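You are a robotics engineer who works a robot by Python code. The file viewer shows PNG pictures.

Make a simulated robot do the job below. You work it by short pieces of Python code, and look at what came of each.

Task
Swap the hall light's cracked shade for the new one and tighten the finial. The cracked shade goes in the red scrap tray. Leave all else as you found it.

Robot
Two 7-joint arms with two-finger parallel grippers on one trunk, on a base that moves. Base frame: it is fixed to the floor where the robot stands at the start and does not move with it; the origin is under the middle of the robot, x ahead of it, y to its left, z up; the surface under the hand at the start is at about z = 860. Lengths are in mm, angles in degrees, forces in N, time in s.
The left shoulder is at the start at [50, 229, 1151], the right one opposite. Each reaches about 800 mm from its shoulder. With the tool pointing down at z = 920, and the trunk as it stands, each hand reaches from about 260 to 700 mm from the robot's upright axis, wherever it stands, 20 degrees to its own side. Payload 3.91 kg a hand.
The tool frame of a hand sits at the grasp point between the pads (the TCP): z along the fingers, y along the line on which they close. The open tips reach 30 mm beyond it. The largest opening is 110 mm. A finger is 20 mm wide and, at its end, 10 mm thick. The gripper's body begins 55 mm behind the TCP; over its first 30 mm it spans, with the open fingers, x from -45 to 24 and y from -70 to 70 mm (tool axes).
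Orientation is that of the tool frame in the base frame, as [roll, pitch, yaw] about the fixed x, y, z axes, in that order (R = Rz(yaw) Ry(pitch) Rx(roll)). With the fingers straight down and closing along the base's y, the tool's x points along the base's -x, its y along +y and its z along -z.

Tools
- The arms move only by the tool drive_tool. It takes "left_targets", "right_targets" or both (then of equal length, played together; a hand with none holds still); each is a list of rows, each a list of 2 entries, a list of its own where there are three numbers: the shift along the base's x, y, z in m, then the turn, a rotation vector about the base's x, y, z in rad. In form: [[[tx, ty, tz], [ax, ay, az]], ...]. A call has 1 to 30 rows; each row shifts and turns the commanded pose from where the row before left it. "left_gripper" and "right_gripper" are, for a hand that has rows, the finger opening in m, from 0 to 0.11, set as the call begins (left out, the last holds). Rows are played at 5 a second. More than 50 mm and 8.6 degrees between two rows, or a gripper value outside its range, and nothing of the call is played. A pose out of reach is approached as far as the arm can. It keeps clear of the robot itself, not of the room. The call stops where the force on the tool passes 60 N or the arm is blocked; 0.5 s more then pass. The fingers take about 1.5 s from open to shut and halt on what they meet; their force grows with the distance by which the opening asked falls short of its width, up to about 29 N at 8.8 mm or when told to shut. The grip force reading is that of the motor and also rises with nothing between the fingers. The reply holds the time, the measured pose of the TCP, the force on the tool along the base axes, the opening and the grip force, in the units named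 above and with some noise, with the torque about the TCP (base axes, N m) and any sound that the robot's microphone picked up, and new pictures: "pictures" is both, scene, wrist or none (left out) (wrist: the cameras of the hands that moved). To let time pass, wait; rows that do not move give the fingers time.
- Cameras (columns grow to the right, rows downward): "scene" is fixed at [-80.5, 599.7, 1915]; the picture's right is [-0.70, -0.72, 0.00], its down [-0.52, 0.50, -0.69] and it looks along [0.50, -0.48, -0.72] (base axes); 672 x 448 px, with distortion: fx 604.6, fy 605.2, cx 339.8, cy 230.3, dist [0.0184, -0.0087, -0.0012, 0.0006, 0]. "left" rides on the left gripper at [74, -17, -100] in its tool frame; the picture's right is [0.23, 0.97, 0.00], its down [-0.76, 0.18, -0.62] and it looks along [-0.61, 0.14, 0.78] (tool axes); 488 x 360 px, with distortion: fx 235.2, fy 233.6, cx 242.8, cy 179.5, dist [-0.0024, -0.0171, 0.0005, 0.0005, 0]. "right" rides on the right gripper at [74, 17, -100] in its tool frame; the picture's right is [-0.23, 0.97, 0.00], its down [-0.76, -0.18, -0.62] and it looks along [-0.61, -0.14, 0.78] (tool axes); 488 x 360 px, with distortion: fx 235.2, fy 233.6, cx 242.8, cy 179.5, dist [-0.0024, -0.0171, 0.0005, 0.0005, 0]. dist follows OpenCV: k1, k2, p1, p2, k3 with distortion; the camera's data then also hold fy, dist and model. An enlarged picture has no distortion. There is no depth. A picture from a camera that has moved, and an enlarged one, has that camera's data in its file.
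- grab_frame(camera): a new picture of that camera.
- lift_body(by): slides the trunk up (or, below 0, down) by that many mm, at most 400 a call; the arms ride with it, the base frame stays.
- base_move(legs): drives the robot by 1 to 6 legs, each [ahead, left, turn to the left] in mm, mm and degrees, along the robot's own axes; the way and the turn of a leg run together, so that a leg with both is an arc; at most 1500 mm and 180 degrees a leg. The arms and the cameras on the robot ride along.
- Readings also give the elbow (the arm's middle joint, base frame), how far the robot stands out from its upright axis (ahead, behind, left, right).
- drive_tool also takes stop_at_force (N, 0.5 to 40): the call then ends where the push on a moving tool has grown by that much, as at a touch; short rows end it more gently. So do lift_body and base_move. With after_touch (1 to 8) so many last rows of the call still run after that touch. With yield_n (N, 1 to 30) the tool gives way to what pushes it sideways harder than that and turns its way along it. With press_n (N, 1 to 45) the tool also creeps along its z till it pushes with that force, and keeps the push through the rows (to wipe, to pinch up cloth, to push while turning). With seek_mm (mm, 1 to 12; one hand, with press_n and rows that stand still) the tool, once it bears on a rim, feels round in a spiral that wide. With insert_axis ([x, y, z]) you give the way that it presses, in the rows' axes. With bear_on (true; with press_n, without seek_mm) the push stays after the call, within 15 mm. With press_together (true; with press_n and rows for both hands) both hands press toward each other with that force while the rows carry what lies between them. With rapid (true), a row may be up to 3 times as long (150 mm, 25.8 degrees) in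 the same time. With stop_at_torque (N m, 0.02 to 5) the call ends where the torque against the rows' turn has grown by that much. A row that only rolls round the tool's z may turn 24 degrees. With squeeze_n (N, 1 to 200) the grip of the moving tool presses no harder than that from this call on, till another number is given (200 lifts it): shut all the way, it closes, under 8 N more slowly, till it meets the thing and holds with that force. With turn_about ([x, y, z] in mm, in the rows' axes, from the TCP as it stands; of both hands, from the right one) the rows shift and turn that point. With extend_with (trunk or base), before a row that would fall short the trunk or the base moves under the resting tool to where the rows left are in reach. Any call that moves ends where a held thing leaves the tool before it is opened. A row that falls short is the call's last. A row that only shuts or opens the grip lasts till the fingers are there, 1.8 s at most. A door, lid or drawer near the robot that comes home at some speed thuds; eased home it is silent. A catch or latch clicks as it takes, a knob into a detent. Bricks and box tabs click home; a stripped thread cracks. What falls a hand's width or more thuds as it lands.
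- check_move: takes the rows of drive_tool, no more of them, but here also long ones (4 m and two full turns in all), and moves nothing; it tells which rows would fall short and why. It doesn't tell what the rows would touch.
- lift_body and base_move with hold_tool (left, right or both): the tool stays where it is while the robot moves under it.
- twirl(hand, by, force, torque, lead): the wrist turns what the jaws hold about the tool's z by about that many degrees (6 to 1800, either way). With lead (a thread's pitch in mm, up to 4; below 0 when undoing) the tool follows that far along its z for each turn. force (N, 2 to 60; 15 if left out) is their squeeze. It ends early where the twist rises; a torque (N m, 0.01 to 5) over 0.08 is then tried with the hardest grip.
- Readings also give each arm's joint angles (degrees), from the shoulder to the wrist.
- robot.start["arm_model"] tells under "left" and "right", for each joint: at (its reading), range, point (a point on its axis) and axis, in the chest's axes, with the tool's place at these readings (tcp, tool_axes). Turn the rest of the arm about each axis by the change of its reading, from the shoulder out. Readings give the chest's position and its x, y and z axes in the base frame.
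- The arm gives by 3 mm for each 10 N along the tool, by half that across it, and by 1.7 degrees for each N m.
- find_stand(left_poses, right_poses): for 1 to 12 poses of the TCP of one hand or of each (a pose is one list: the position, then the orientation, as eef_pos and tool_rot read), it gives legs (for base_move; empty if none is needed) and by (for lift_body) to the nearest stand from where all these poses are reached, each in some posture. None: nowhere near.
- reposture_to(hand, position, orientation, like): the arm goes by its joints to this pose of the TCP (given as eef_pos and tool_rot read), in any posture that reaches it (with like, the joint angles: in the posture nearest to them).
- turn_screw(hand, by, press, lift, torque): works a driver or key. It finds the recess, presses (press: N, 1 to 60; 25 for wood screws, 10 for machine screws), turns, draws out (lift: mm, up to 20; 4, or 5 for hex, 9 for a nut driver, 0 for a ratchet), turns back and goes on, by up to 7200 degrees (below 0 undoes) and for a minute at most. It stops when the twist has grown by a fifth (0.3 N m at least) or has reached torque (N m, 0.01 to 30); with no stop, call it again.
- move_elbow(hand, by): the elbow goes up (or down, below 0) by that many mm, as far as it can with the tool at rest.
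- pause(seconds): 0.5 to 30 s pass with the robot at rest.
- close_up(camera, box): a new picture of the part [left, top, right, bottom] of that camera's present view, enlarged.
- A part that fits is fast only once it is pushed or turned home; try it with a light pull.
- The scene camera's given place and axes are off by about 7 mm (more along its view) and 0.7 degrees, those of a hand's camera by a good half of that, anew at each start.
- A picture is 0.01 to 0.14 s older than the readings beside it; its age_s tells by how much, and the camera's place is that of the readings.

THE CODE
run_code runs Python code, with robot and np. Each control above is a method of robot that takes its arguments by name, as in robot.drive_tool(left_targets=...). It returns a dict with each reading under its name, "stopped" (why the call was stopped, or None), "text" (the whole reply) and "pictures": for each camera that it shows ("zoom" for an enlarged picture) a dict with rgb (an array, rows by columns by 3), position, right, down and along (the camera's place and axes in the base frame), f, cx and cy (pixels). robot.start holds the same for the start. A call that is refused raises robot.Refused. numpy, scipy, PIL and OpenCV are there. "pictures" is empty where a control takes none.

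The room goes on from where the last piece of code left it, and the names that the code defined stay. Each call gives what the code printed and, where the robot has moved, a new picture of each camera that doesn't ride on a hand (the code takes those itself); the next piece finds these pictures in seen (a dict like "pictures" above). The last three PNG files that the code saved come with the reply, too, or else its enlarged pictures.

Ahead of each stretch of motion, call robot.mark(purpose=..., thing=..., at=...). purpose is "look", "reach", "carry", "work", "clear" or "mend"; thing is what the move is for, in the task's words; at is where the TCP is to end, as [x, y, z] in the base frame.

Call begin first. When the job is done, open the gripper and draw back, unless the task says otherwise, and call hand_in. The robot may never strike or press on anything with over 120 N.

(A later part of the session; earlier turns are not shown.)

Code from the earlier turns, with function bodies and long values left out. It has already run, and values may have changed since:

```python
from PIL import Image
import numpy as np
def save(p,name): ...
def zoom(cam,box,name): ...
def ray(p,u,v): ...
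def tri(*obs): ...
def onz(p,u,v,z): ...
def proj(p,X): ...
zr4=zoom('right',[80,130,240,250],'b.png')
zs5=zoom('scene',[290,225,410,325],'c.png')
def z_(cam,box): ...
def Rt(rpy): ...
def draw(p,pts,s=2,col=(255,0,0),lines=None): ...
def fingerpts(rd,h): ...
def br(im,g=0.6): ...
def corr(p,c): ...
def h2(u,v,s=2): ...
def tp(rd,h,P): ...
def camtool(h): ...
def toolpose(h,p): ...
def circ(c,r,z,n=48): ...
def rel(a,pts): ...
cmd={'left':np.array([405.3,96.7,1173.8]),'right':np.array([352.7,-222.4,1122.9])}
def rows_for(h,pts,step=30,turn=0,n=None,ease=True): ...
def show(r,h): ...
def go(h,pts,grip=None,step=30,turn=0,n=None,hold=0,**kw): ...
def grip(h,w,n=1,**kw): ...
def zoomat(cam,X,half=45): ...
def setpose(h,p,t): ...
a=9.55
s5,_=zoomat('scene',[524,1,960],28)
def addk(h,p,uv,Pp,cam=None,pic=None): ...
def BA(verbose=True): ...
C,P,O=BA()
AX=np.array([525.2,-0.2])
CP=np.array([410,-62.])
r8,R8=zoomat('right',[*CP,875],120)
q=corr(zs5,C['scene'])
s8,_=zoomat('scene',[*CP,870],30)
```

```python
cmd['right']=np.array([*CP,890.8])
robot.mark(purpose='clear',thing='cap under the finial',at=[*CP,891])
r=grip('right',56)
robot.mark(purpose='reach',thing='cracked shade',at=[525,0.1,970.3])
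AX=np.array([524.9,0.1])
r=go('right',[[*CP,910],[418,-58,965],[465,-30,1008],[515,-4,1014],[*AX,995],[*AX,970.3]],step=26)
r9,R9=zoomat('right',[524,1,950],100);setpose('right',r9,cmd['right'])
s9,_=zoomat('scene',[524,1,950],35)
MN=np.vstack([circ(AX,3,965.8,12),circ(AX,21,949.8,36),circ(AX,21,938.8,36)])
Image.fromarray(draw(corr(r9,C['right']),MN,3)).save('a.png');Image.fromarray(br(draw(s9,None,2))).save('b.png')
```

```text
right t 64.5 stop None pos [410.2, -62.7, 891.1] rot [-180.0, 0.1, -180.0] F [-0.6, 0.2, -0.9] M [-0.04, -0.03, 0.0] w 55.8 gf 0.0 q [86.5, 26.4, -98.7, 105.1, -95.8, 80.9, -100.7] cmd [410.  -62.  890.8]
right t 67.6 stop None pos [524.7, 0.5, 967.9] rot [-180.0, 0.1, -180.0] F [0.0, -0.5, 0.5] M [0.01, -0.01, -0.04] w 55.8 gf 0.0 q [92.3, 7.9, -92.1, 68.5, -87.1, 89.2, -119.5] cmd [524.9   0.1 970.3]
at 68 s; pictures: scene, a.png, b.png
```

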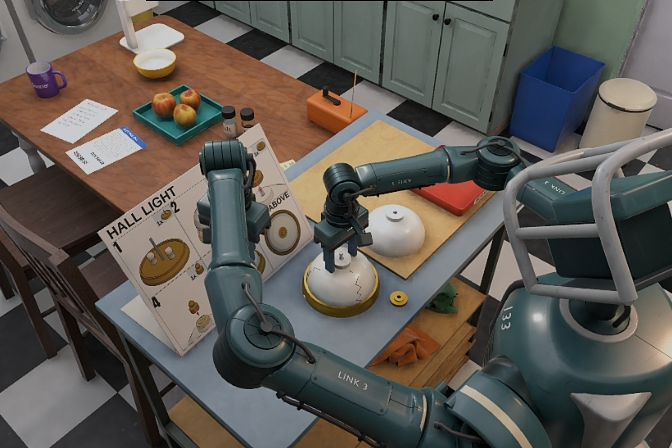

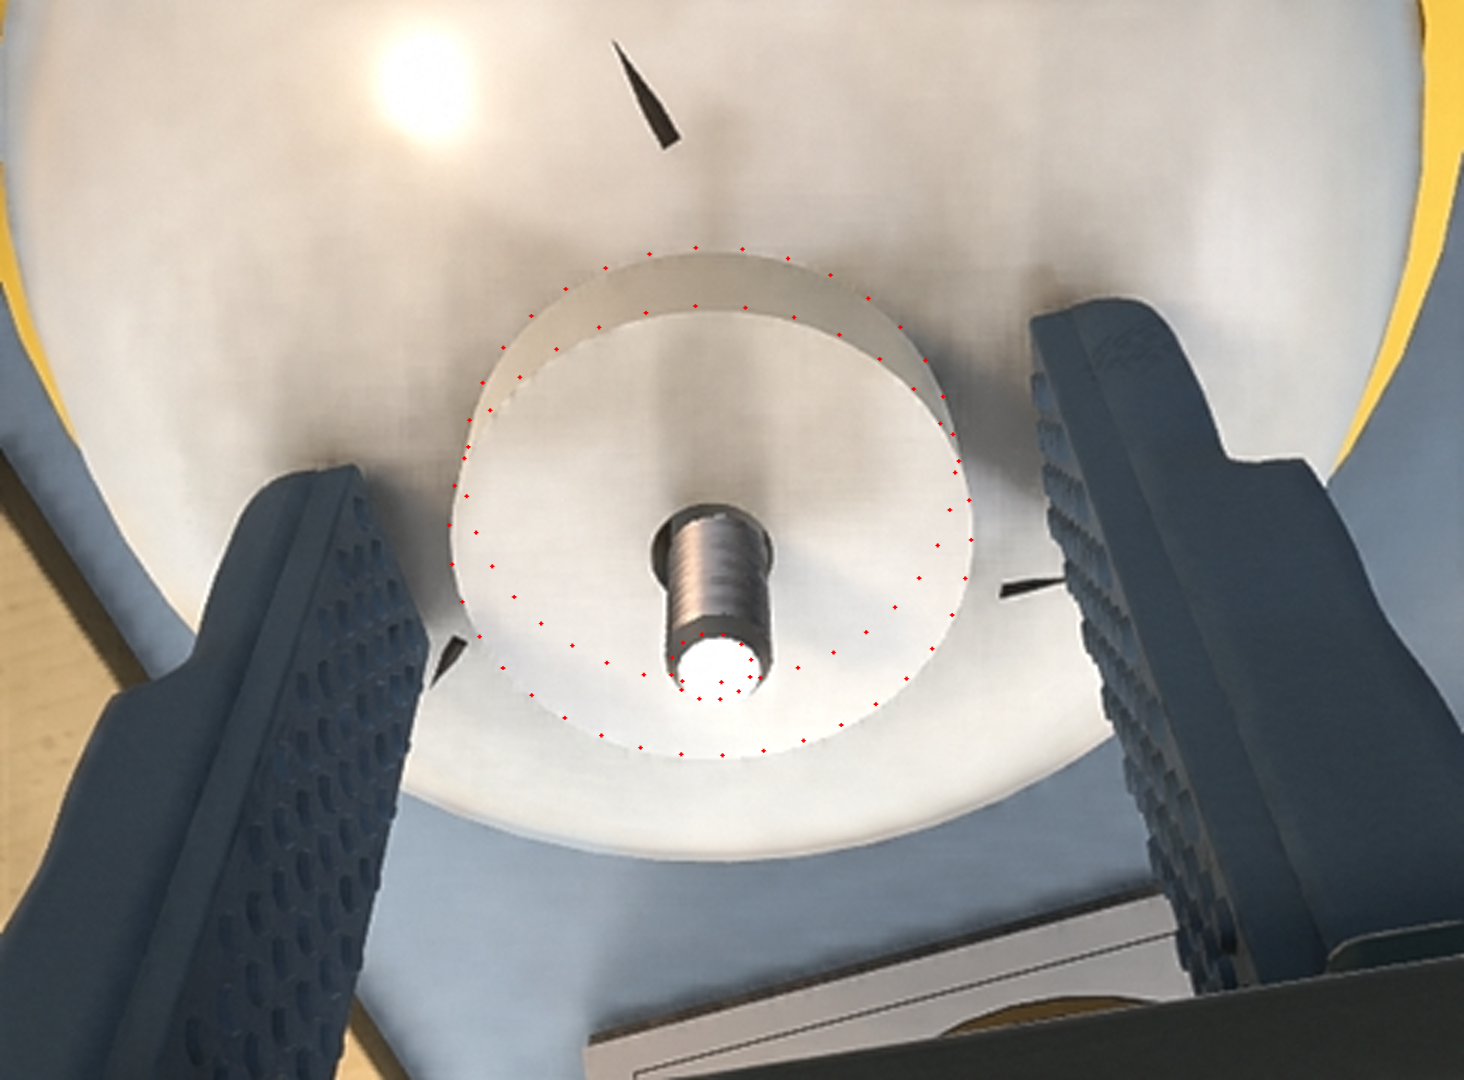

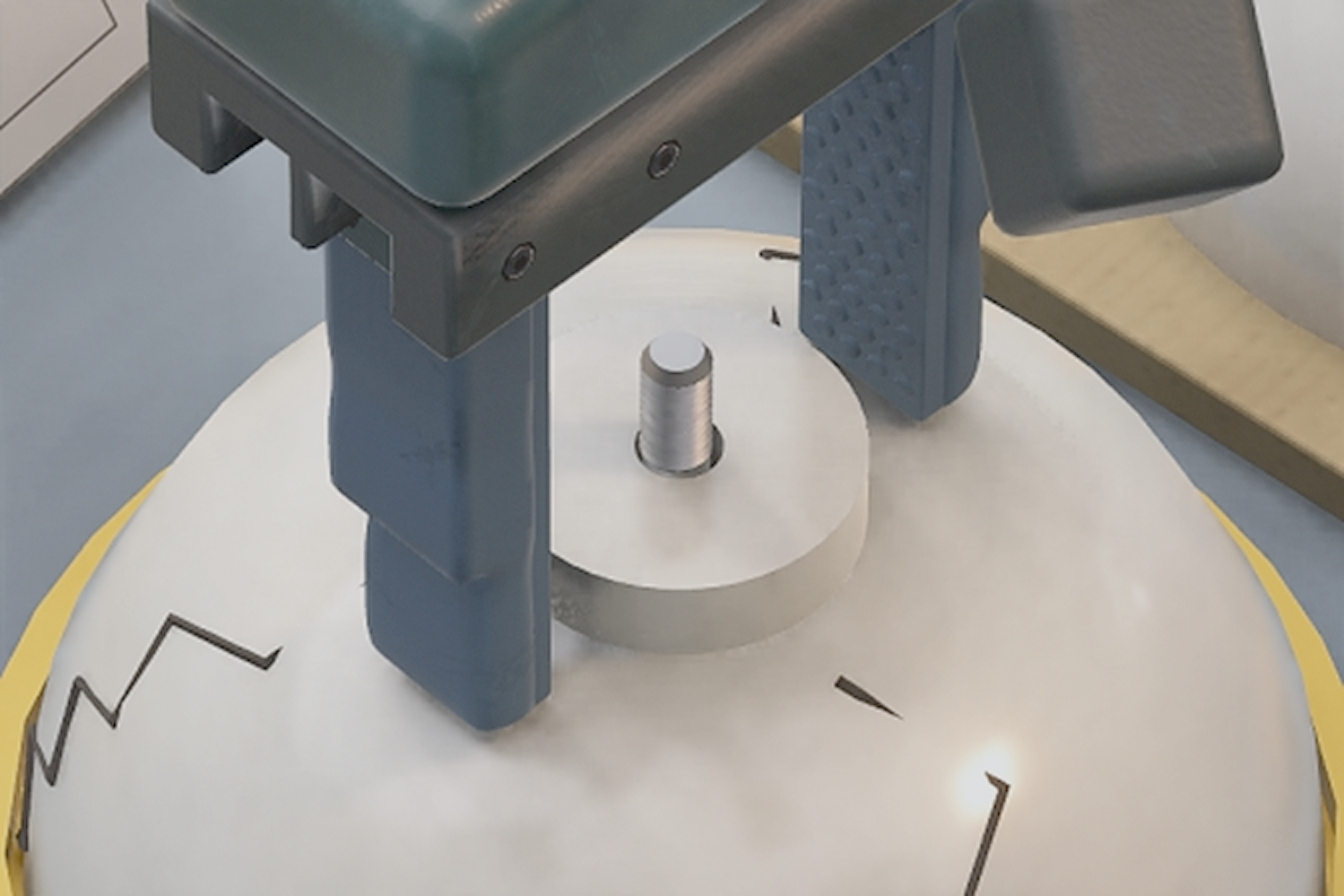

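```python
q=corr(s9,C['scene']);o,d=ray(q,*h2(919,422))
for z in(938,939,940,941): print(z,onz(q,*h2(919,422),z)+[a,27.9,0])
robot.mark(purpose='reach',thing='cracked shade',at=[*AX,970.3])
r=grip('right',0,squeeze_n=22)
r10,_=zoomat('right',[524,1,950],100);setpose('right',r10,cmd['right'])
if 38<r['right_grip_width']<43 and abs(r['right_contact_force'][2])<8:
    robot.mark(purpose='carry',thing='cracked shade',at=[*AX,1072])
    r=go('right',[[*AX,1072]],step=14)
r11,R11=zoomat('right',[524,1,1052],100)
s11=z_('scene',[270,190,420,325])
Image.fromarray(np.hstack([draw(r10,None,2),draw(r11,None,2)])).save('a.png');Image.fromarray(br(draw(s11,None,2))).save('b.png')
```

```text
938 [525.55  -1.4  938.  ]
939 [524.95  -0.8  939.  ]
940 [524.35  -0.2  940.  ]
941 [523.75   0.5  941.  ]
right t 68.5 stop None pos [523.3, 1.5, 971.8] rot [179.9, 0.2, -180.0] F [0.4, -0.4, 3.3] M [0.03, 0.08, -0.02] w 41.4 gf 20.4 q [92.5, 7.9, -92.0, 68.6, -87.1, 89.3, -119.4] cmd [524.9   0.1 970.3]
right t 70.8 stop None pos [524.3, 1.2, 1071.4] rot [179.9, 0.2, -179.9] F [-0.7, 0.6, -2.1] M [0.01, -0.01, -0.02] w 41.4 gf 20.8 q [101.3, 6.3, -86.9, 64.4, -81.7, 98.6, -121.1] cmd [ 524.9    0.1 1072. ]
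at 71 s; pictures: scene, a.png, b.png
```

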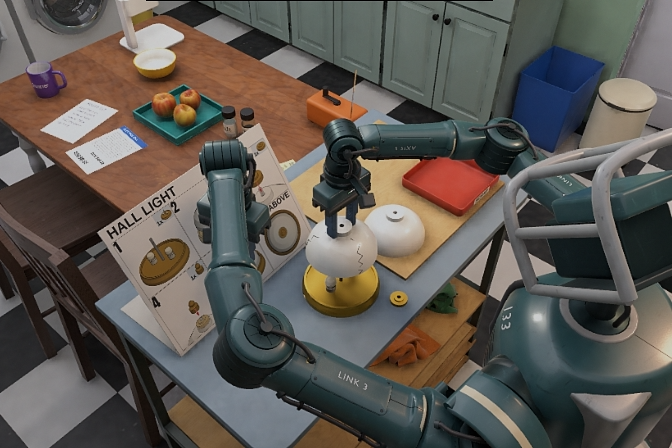

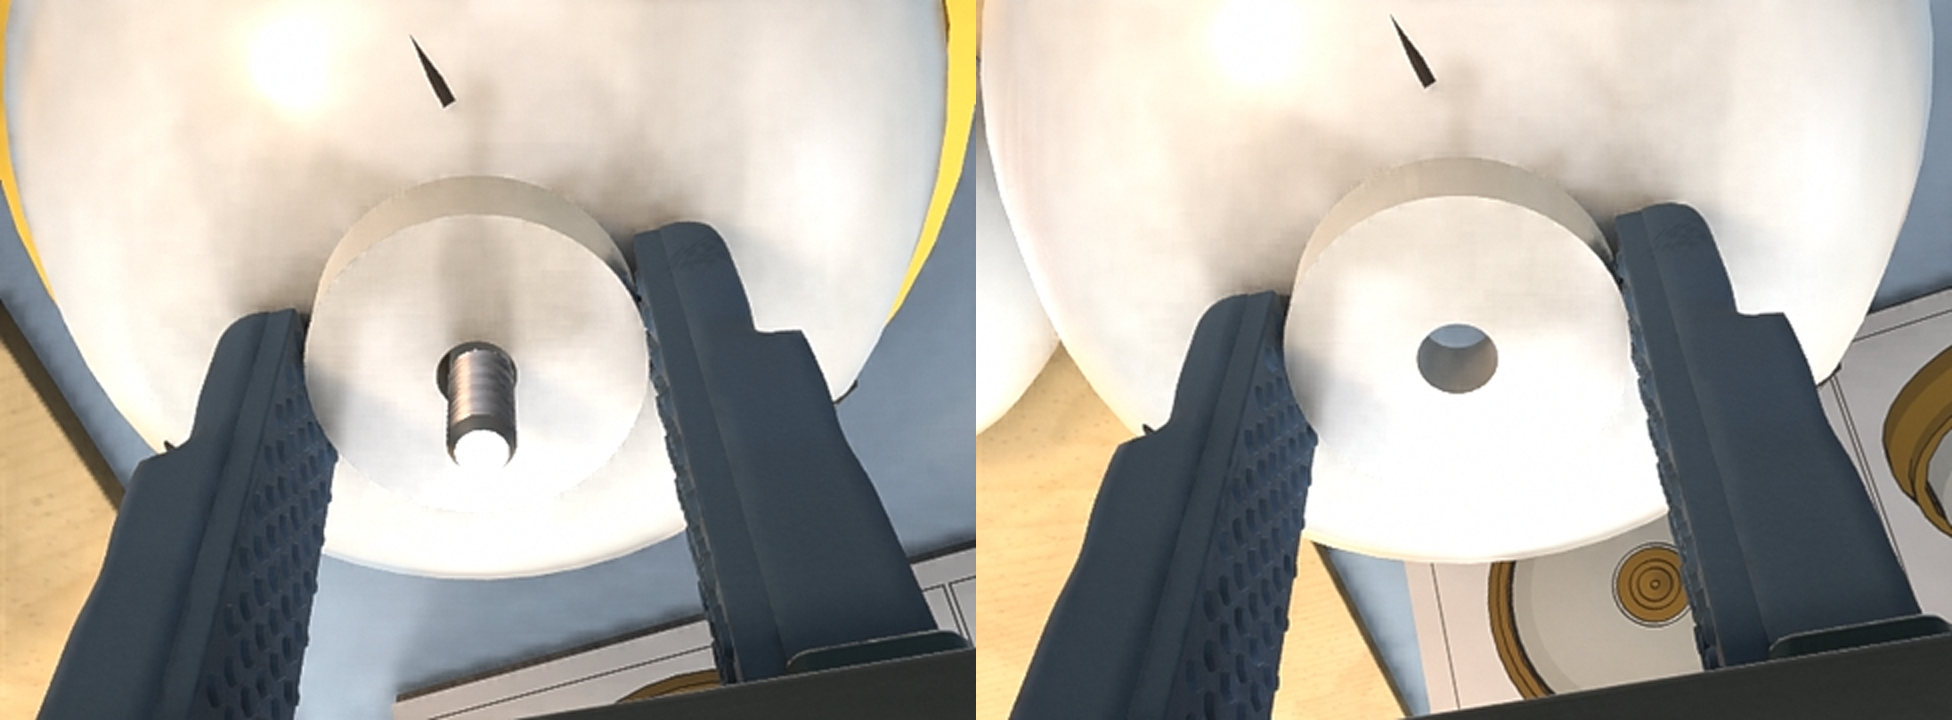

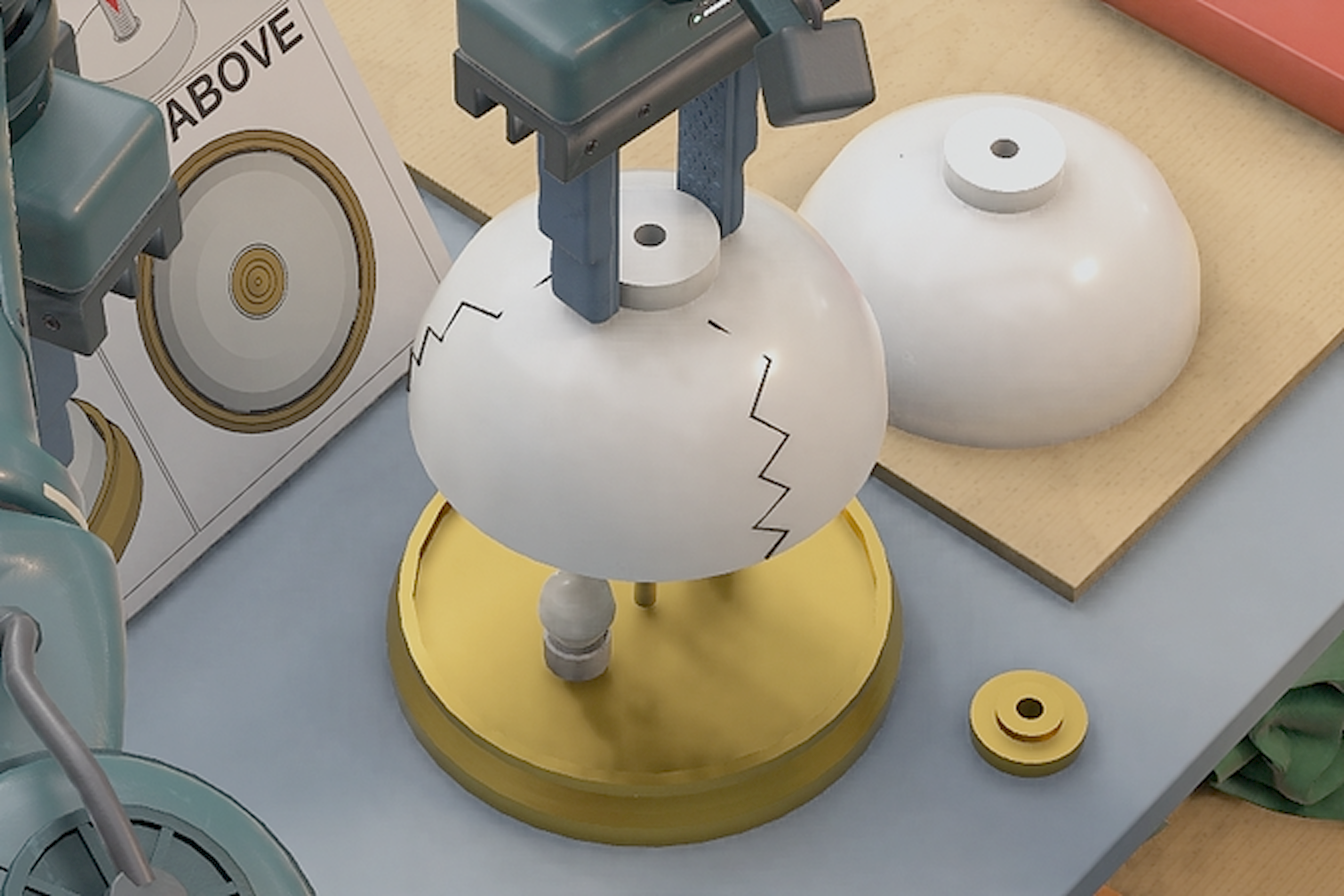

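```python
s12=z_('scene',[390,130,520,230]);q=corr(s12,C['scene']);qr=corr(zr4,C['right'])
print(tri((q,96,210),(qr,432,290)))
for z in(893,897): print('tray',z,onz(q,96,210,z),onz(q,279,62,z),onz(qr,50,163,z),onz(qr,320,87,z),onz(qr,432,290,z))
Image.fromarray(draw(q,np.vstack([circ([563,-430],71,897),circ([563,-430],71,870,24)]))).save('a.png')
Image.fromarray(br(draw(corr(s11,C['scene']),np.vstack([circ([524.3,.5],71,979),circ(P['hole'],71,866.5),[[524.3,.5,1051.5]]]),2))).save('b.png')
```

```text
(array([ 649.1, -333.9,  896.4]), [0.1, 0.1])
tray 893 [ 651.4 -336.8  893. ] [ 665.2 -517.   893. ] [ 485.2 -529.   893. ] [ 471.1 -347.7  893. ] [ 653.1 -335.3  893. ]
tray 897 [ 648.5 -333.2  897. ] [ 662.3 -512.6  897. ] [ 482.7 -525.   897. ] [ 468.8 -346.   897. ] [ 648.6 -333.7  897. ]
at 71 s; pictures: a.png, b.png
```

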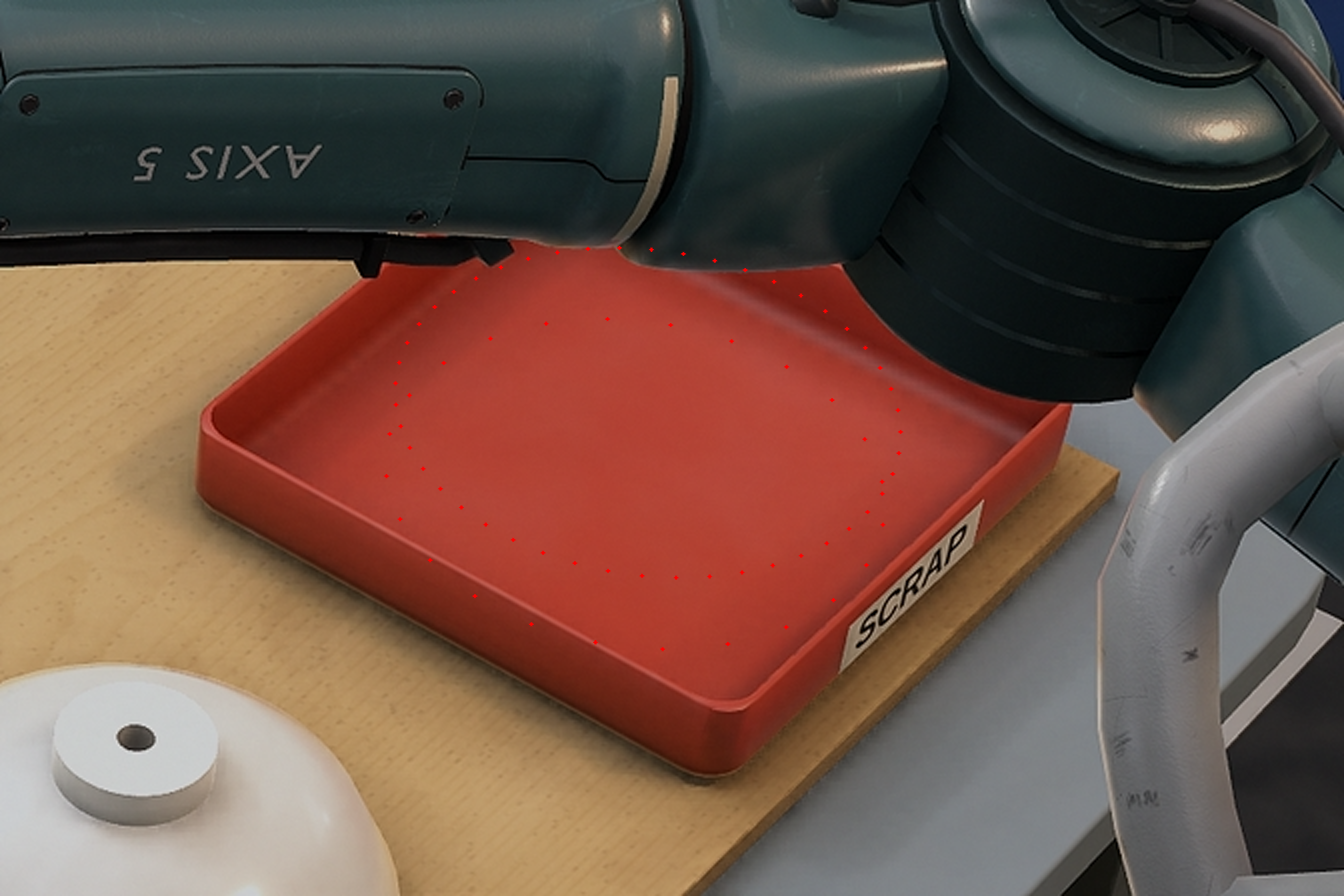

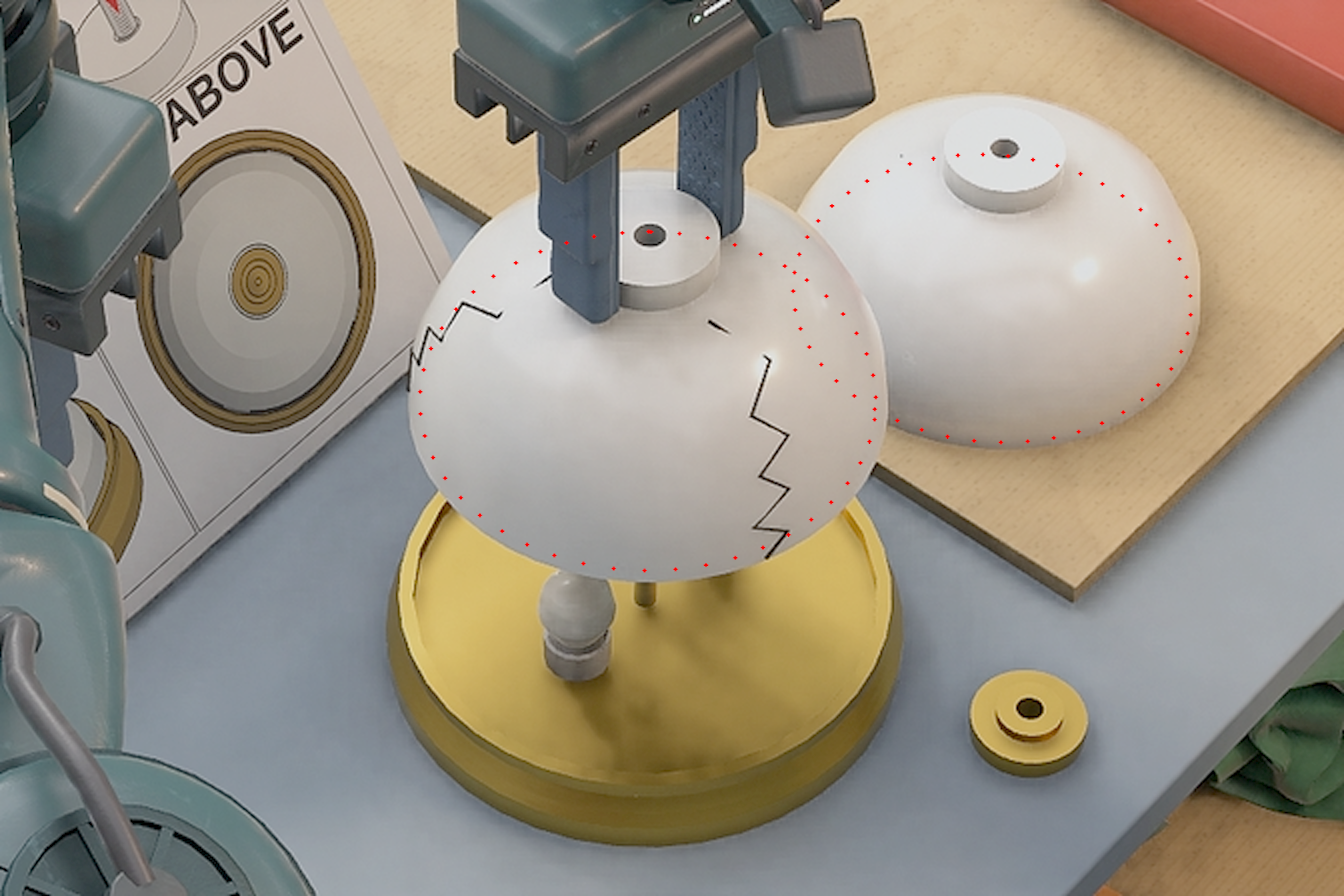

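```python
TR=np.array([565.3,-429.3])
robot.mark(purpose='carry',thing='cracked shade',at=[*TR,963])
r=go('right',[[532,-80,1080],[548,-240,1074],[563,-405,1045],[*TR,1008],[*TR,971]],step=32)
s13=z_('scene',[390,115,530,230]);save(s13,'a.png')
if not r['stopped']:
    r=go('right',[[*TR,958]],n=9,stop_at_force=3)
s14=z_('scene',[390,115,530,230]);save(s14,'b.png')
R14=robot.grab_frame(camera='right')['pictures']['right'];Image.fromarray(draw(R14,None)).save('c.png')
```

```text
right t 75.6 stop None pos [563.8, -428.7, 969.7] rot [179.9, 0.1, -180.0] F [-0.1, 1.0, -2.4] M [0.0, -0.03, 0.02] w 41.4 gf 20.0 q [91.4, 50.1, -90.5, 58.9, -89.5, 90.9, -171.3] cmd [ 565.3 -429.3  971. ]
right t 77.4 stop stopped in row 7 (right hand): the force on the tool changed by as much as was asked; the commanded pose now lies on the row's line, as far along as the tool got pos [565.4, -429.3, 962.3] rot [179.9, 0.2, -180.0] F [0.8, 0.5, -1.6] M [0.01, -0.05, 0.0] w 41.4 gf 20.6 q [90.8, 50.0, -90.5, 58.3, -89.6, 90.3, -171.7] cmd [ 565.4 -429.3  962.3]
clock: 77.4
left_eef_pos: [545.1, 224.6, 1139.5]
left_tool_rot: [-179.6, 0.1, 110.6]
left_contact_force: [0.3, 0.6, -0.7]
left_moment: [0.0, 0.01, 0.04]
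left_grip_width: 22.8
left_finger_force: 28.2
left_joint angles: [118.3, 32.3, -105.1, 68.2, -67.8, 99.6, 145.2]
left_elbow: [291.3, 377.3, 1273.2]
right_eef_pos: [565.4, -429.3, 962.3]
right_tool_rot: [179.9, 0.2, -180.0]
right_contact_force: [0.8, 0.5, -1.6]
right_moment: [0.01, -0.05, 0.0]
right_grip_width: 41.4
right_finger_force: 20.6
right_joint angles: [90.8, 50.0, -90.5, 58.3, -89.6, 90.3, -171.7]
right_elbow: [263.9, -453.5, 1152.9]
right joints allow a turn about the tool's z of: [340.0, 0.0]
trunk travel left (down, up): [-369.0, 134.0]
robot x, y, heading: [-2.6, -0.5, 0.1]
stands out: [610.0, 295.0, 447.0, 512.0]
chest position: [0.2, 0.2, 1148.1]
chest axes: [[1.0, 0.0, -0.0002], [0.0, 1.0, 0.0001], [0.0002, -0.0001, 1.0]]
stopped in row 7 (right hand): the force on the tool changed by as much as was asked; the commanded pose now lies on the row's line, as far along as the tool got
at 77 s; pictures: scene, a.png, b.png, c.png
```

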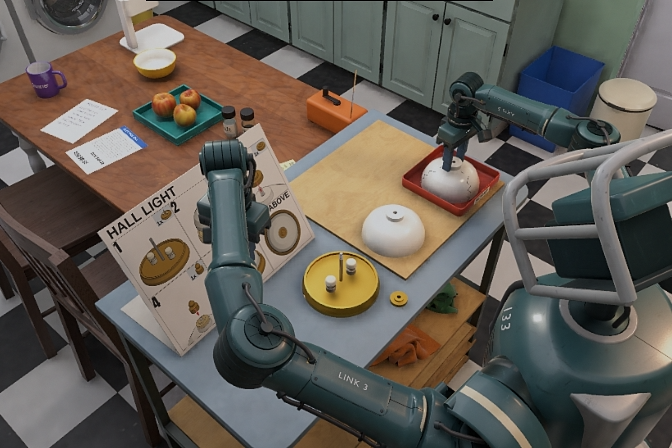

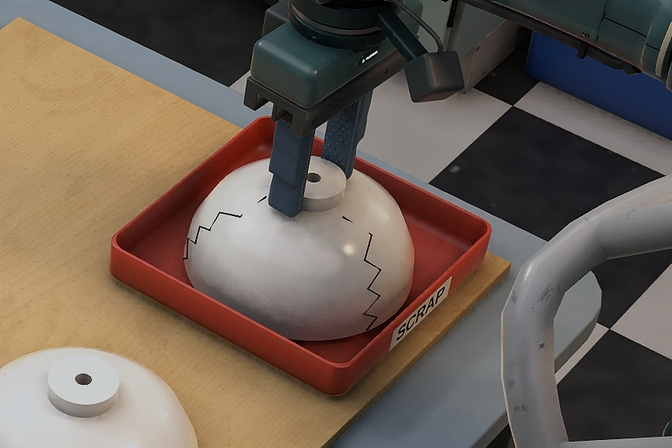

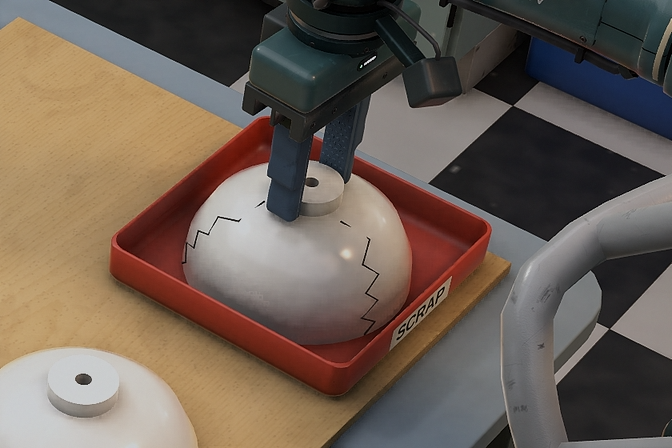

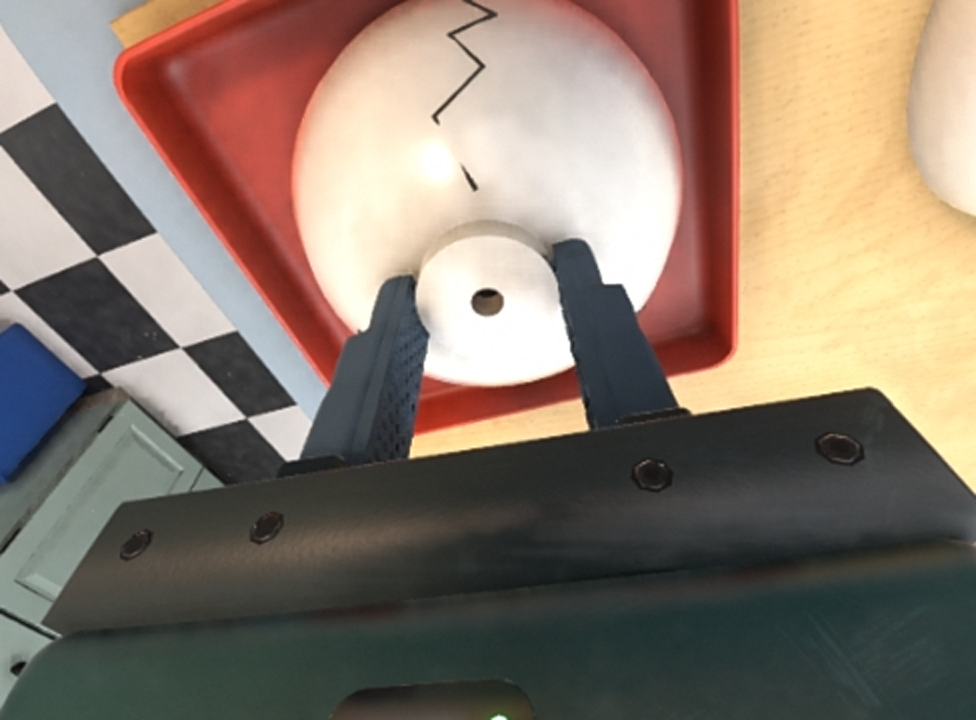

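```python
cmd['right']=np.array([*TR,962.6])
robot.mark(purpose='clear',thing='cracked shade',at=[*TR,963])
r=grip('right',56)
NS=np.array([546.6,-193.2])
robot.mark(purpose='reach',thing='new shade',at=[*NS,960])
r=go('right',[[*TR,978],[563,-410,1002],[556,-310,1012],[548,-212,1002],[*NS,980]],step=30)
r15,R15=zoomat('right',[*NS,939],100);print(toolpose('right',r15)[0]);setpose('right',r15,cmd['right'])
s15,_=zoomat('scene',[*NS,940],35)
s16,_=zoomat('scene',[524,0,915],60)
l16,_=zoomat('left',[524,0,925],70)
MN=np.vstack([circ(NS,4.8,939.2,12),circ(NS,21,939.2,36),circ(NS,21,928.2,36)])
t,R=toolpose('right',r15)
Image.fromarray(draw(corr(r15,C['right']),MN,3)).save('a.png');Image.fromarray(br(draw(corr(s15,C['scene']),np.array([t+R@np.array([x,y,30]) for x in(-a,a) for y in(-28,28)]+[[*NS,939.2]]),2))).save('b.png')
Image.fromarray(br(draw(corr(s16,C['scene']),np.array([P['stem']]),2))).save('c.png')
```

```text
right t 77.9 stop None pos [565.6, -429.4, 962.5] rot [179.9, 0.2, -180.0] F [-0.3, -0.2, 0.1] M [0.01, 0.02, 0.03] w 55.8 gf 0.1 q [90.8, 49.9, -90.4, 58.2, -89.6, 90.3, -171.7] cmd [ 565.3 -429.3  962.6]
right t 81.0 stop None pos [546.1, -192.0, 980.9] rot [-180.0, 0.2, -180.0] F [0.6, -0.5, 0.7] M [-0.01, -0.02, 0.0] w 55.8 gf 0.1 q [92.0, 34.4, -89.3, 78.5, -88.8, 92.0, -135.8] cmd [ 546.6 -193.2  980. ]
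[ 545.85760428 -194.09069372  980.6573716 ]
at 81 s; pictures: scene, a.png, b.png, c.png
```

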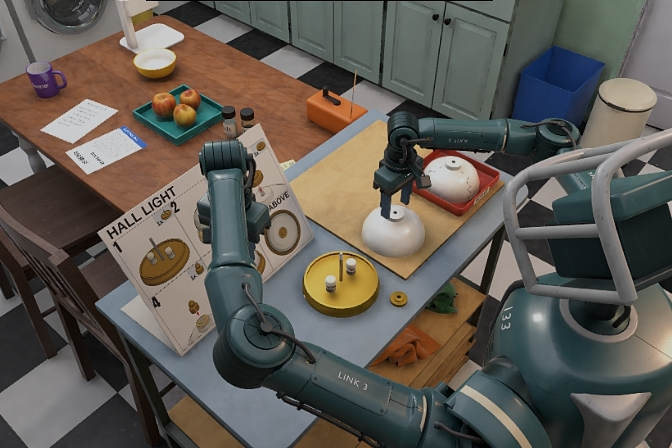

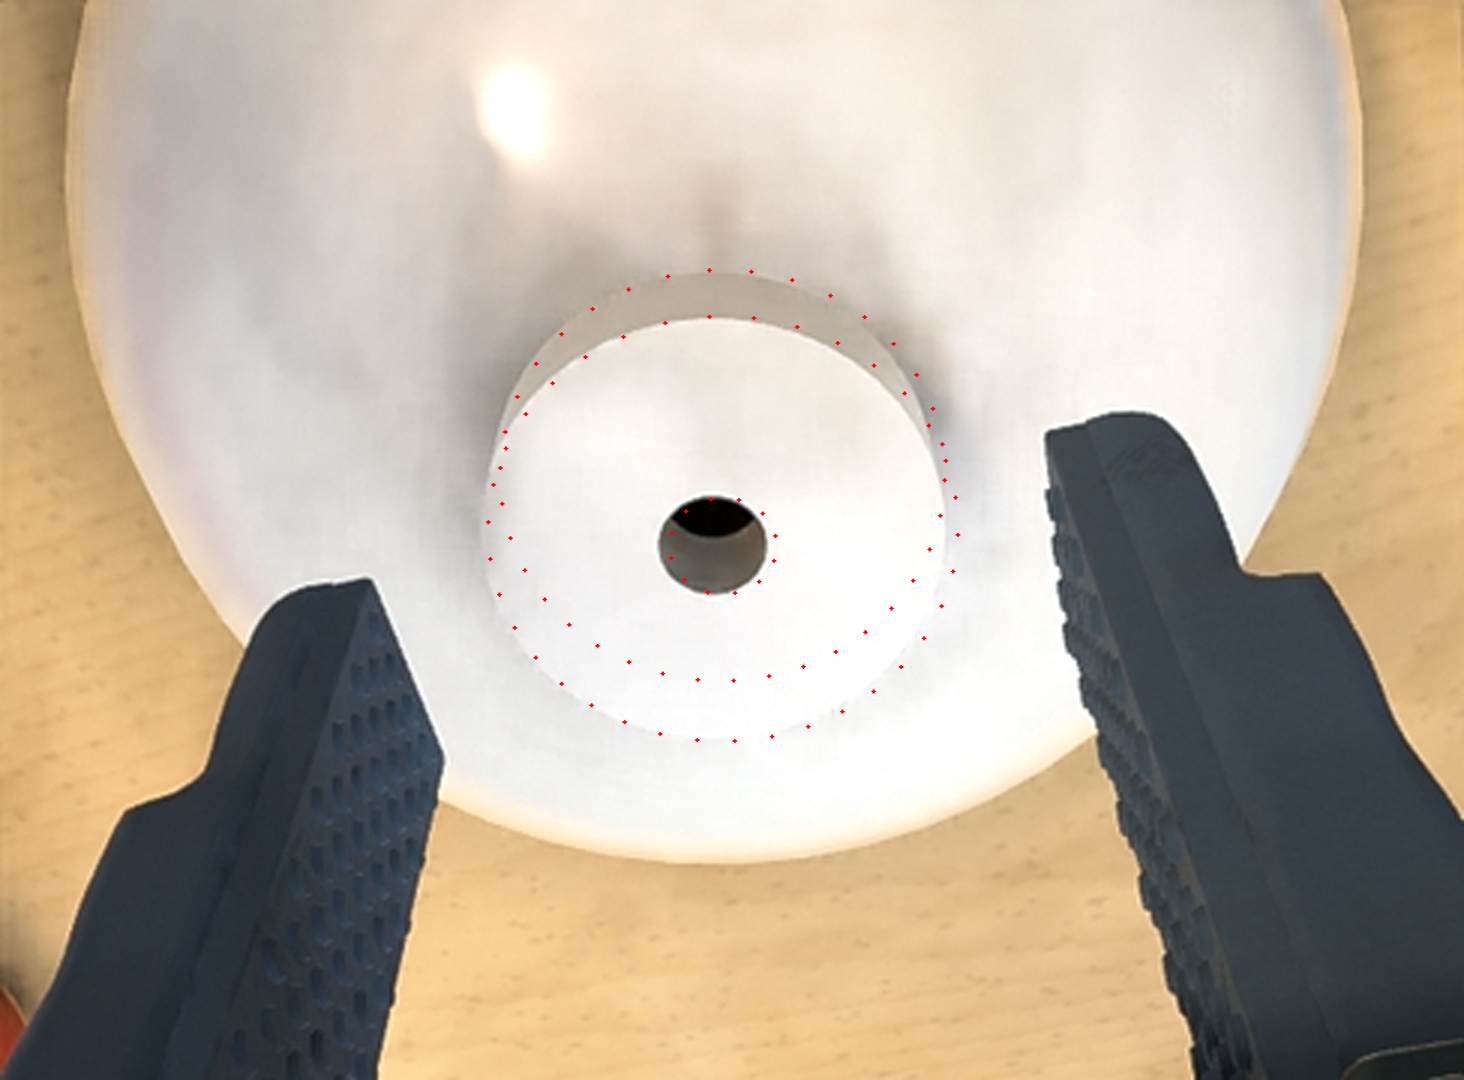

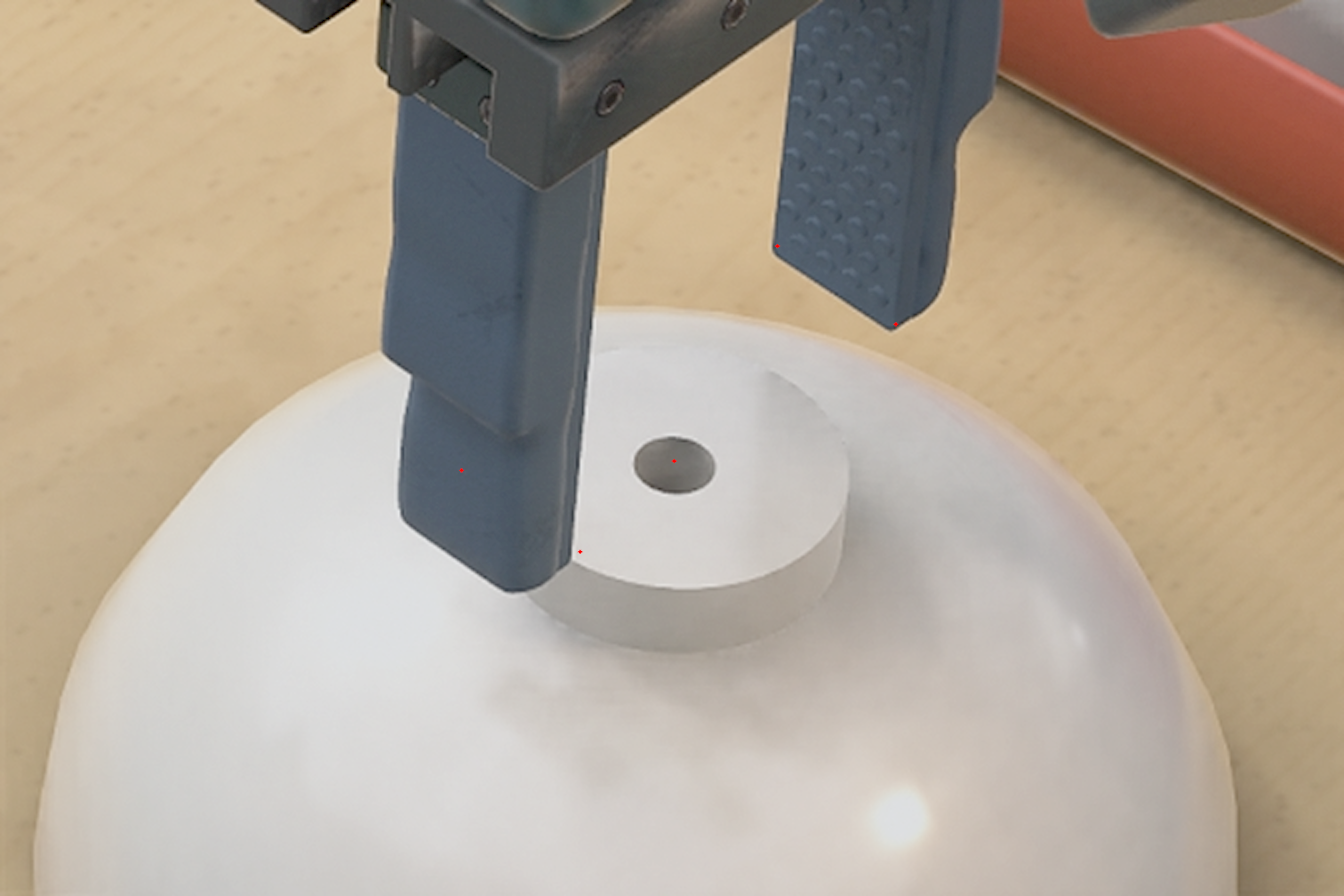

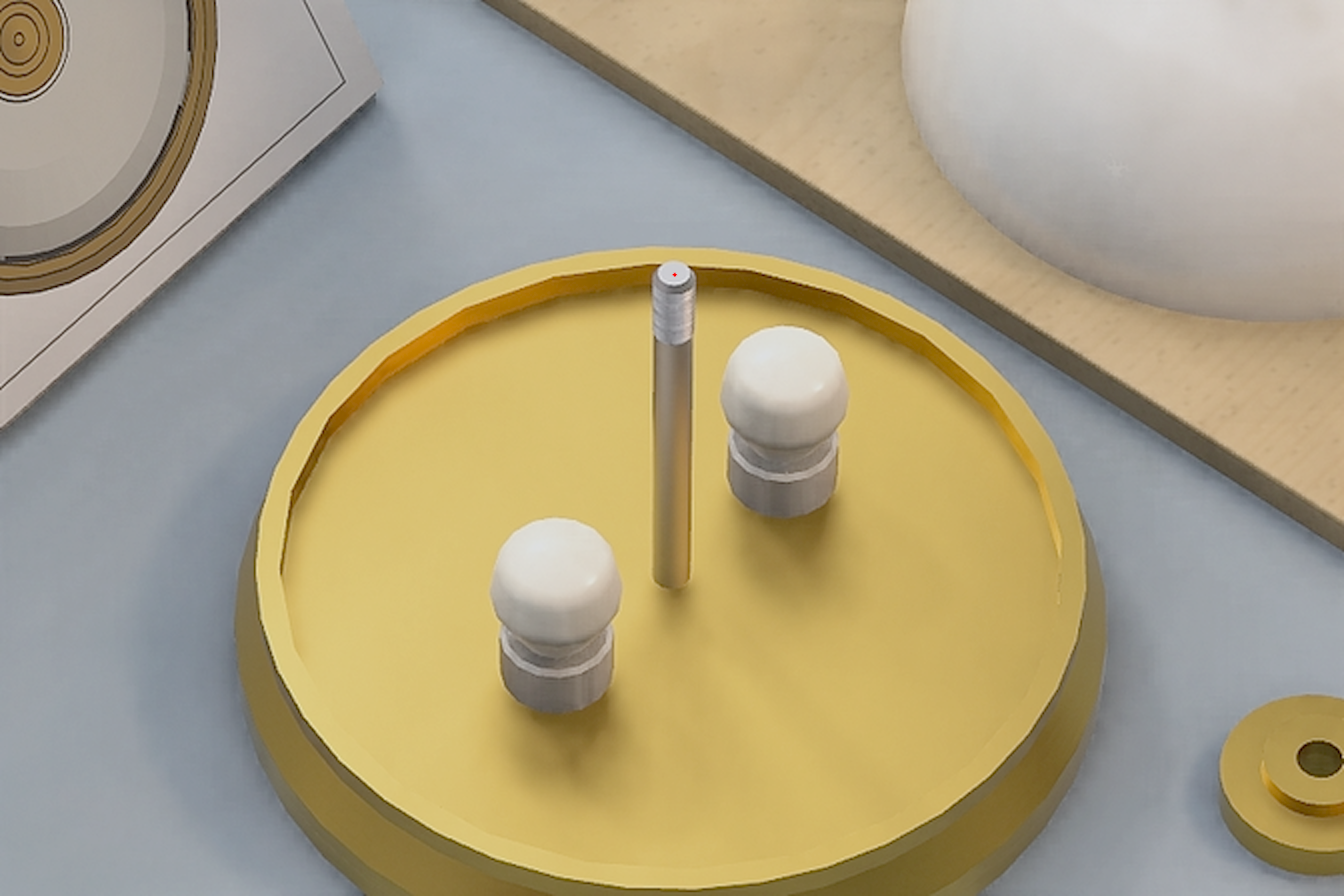

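```python
NS=onz(corr(r15,C['right']),*h2(713,545,3),939.0)[:2];print(NS)
r=go('right',[[*NS,959.8]],step=12)
r=grip('right',0,squeeze_n=22)
def toolzoom(h,box):
    p=z_(h,box);t,R=toolpose(h,p);q=corr(p,C[h]);q['position']=R.T@(q['position']-t)
    for k in('right','down','along'): q[k]=R.T@q[k]
    return q
def intool(h,p):
    t,R=toolpose(h,p);q=corr(p,C[h]);q['position']=R.T@(q['position']-t)
    for k in('right','down','along'): q[k]=R.T@q[k]
    return q
print('old hole in tool',onz(intool('right',r11),*h2(1457.5-976,358.5),20.5),onz(intool('right',r10),*h2(476,376),20.5),'stem',onz(intool('right',r10),*h2(481,452),4.5))
t17=toolzoom('right',[163,95,323,213])
Image.fromarray(draw(t17,np.vstack([circ([0,0],4.8,20.5,12),circ([0,0],21,20.5,36),circ([0,0],21,31.5,36)]),3)).save('a.png')
```

```text
[ 546.4 -194. ]
right t 82.0 stop None pos [547.4, -193.0, 960.0] rot [179.9, 0.2, -180.0] F [0.3, 0.1, -0.1] M [0.02, -0.04, 0.0] w 55.8 gf 0.1 q [90.0, 34.5, -90.0, 78.6, -90.0, 89.9, -135.9] cmd [ 546.4 -194.   959.8]
right t 83.0 stop None pos [547.4, -193.1, 960.0] rot [179.9, 0.2, -180.0] F [-0.3, -0.6, -0.1] M [0.02, -0.03, 0.02] w 41.5 gf 19.7 q [90.0, 34.5, -90.0, 78.5, -90.0, 89.9, -135.9] cmd [ 546.4 -194.   959.8]
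old hole in tool [ 0.2 -0.1 20.5] [ 0.2 -0.2 20.5] stem [0.2 0.3 4.5]
at 83 s; pictures: scene, a.png
```

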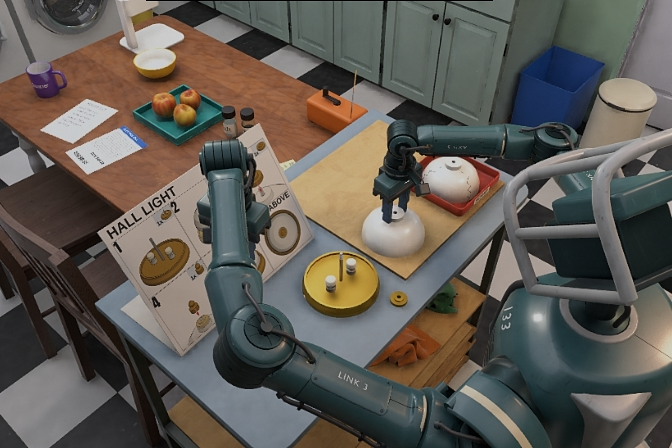

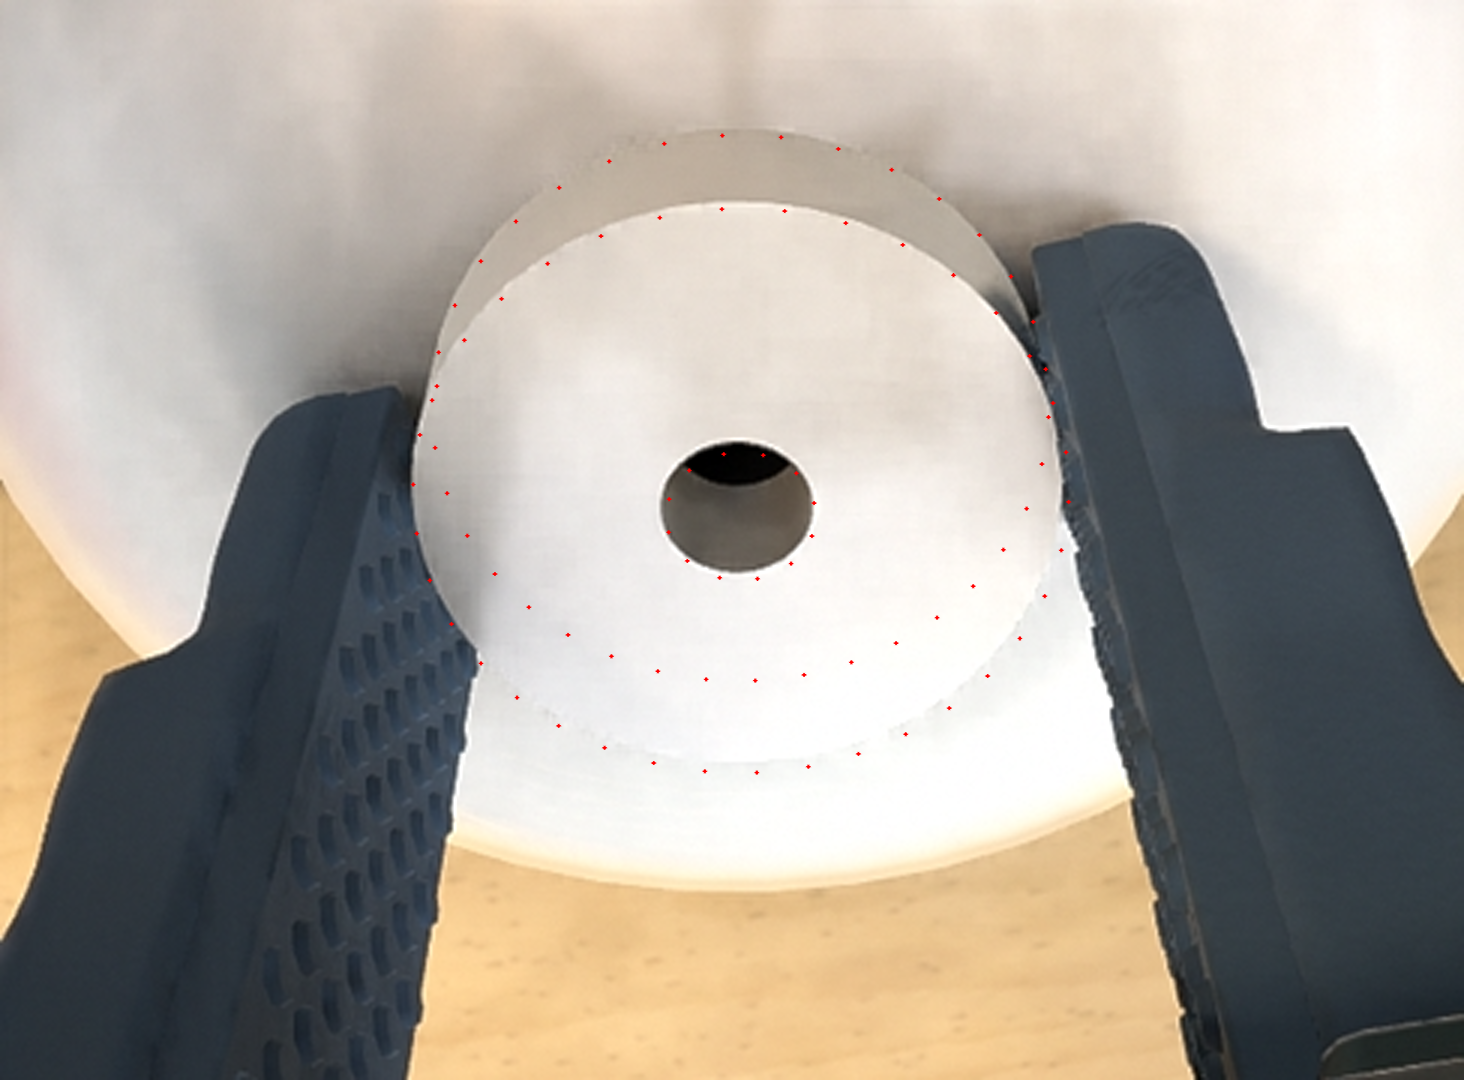

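```python
AX2=np.array([525.1,0.5])
robot.mark(purpose='carry',thing='new shade',at=[*AX2,970.5])
r=go('right',[[*NS,985],[543,-181,1046],[535,-112,1081],[526,-16,1081],[*AX2,1060],[*AX2,1004]],step=24)
t18=toolzoom('right',[163,95,323,213])
s18,_=zoomat('scene',[524,0,935],60)
l18,_=zoomat('left',[524,0,925],70);setpose('left',l18,np.array([545.5,225,1140.3])+O['l5'])
c=P['stem'][:2];MM=np.vstack([circ(c,4.8,983.5,12),circ(c,21,983.5,24),circ(c,74.5,911)])
Image.fromarray(draw(t18,np.vstack([circ([0,0],4.8,20.5,12),circ([0,0],21,20.5,36),circ([0,0],21,31.5,36)]),2)).save('a.png')
Image.fromarray(br(draw(corr(s18,C['scene']),MM,2))).save('b.png');Image.fromarray(br(draw(corr(l18,C['left']),MM,2))).save('c.png')
```

```text
right t 87.5 stop None pos [523.6, 1.6, 1006.0] rot [-180.0, 0.2, -180.0] F [-0.9, 0.8, -2.0] M [0.01, 0.01, 0.0] w 41.5 gf 19.4 q [95.4, 7.5, -89.4, 67.7, -85.6, 93.2, -119.6] cmd [ 525.1    0.5 1004. ]
at 87 s; pictures: scene, a.png, b.png, c.png
```

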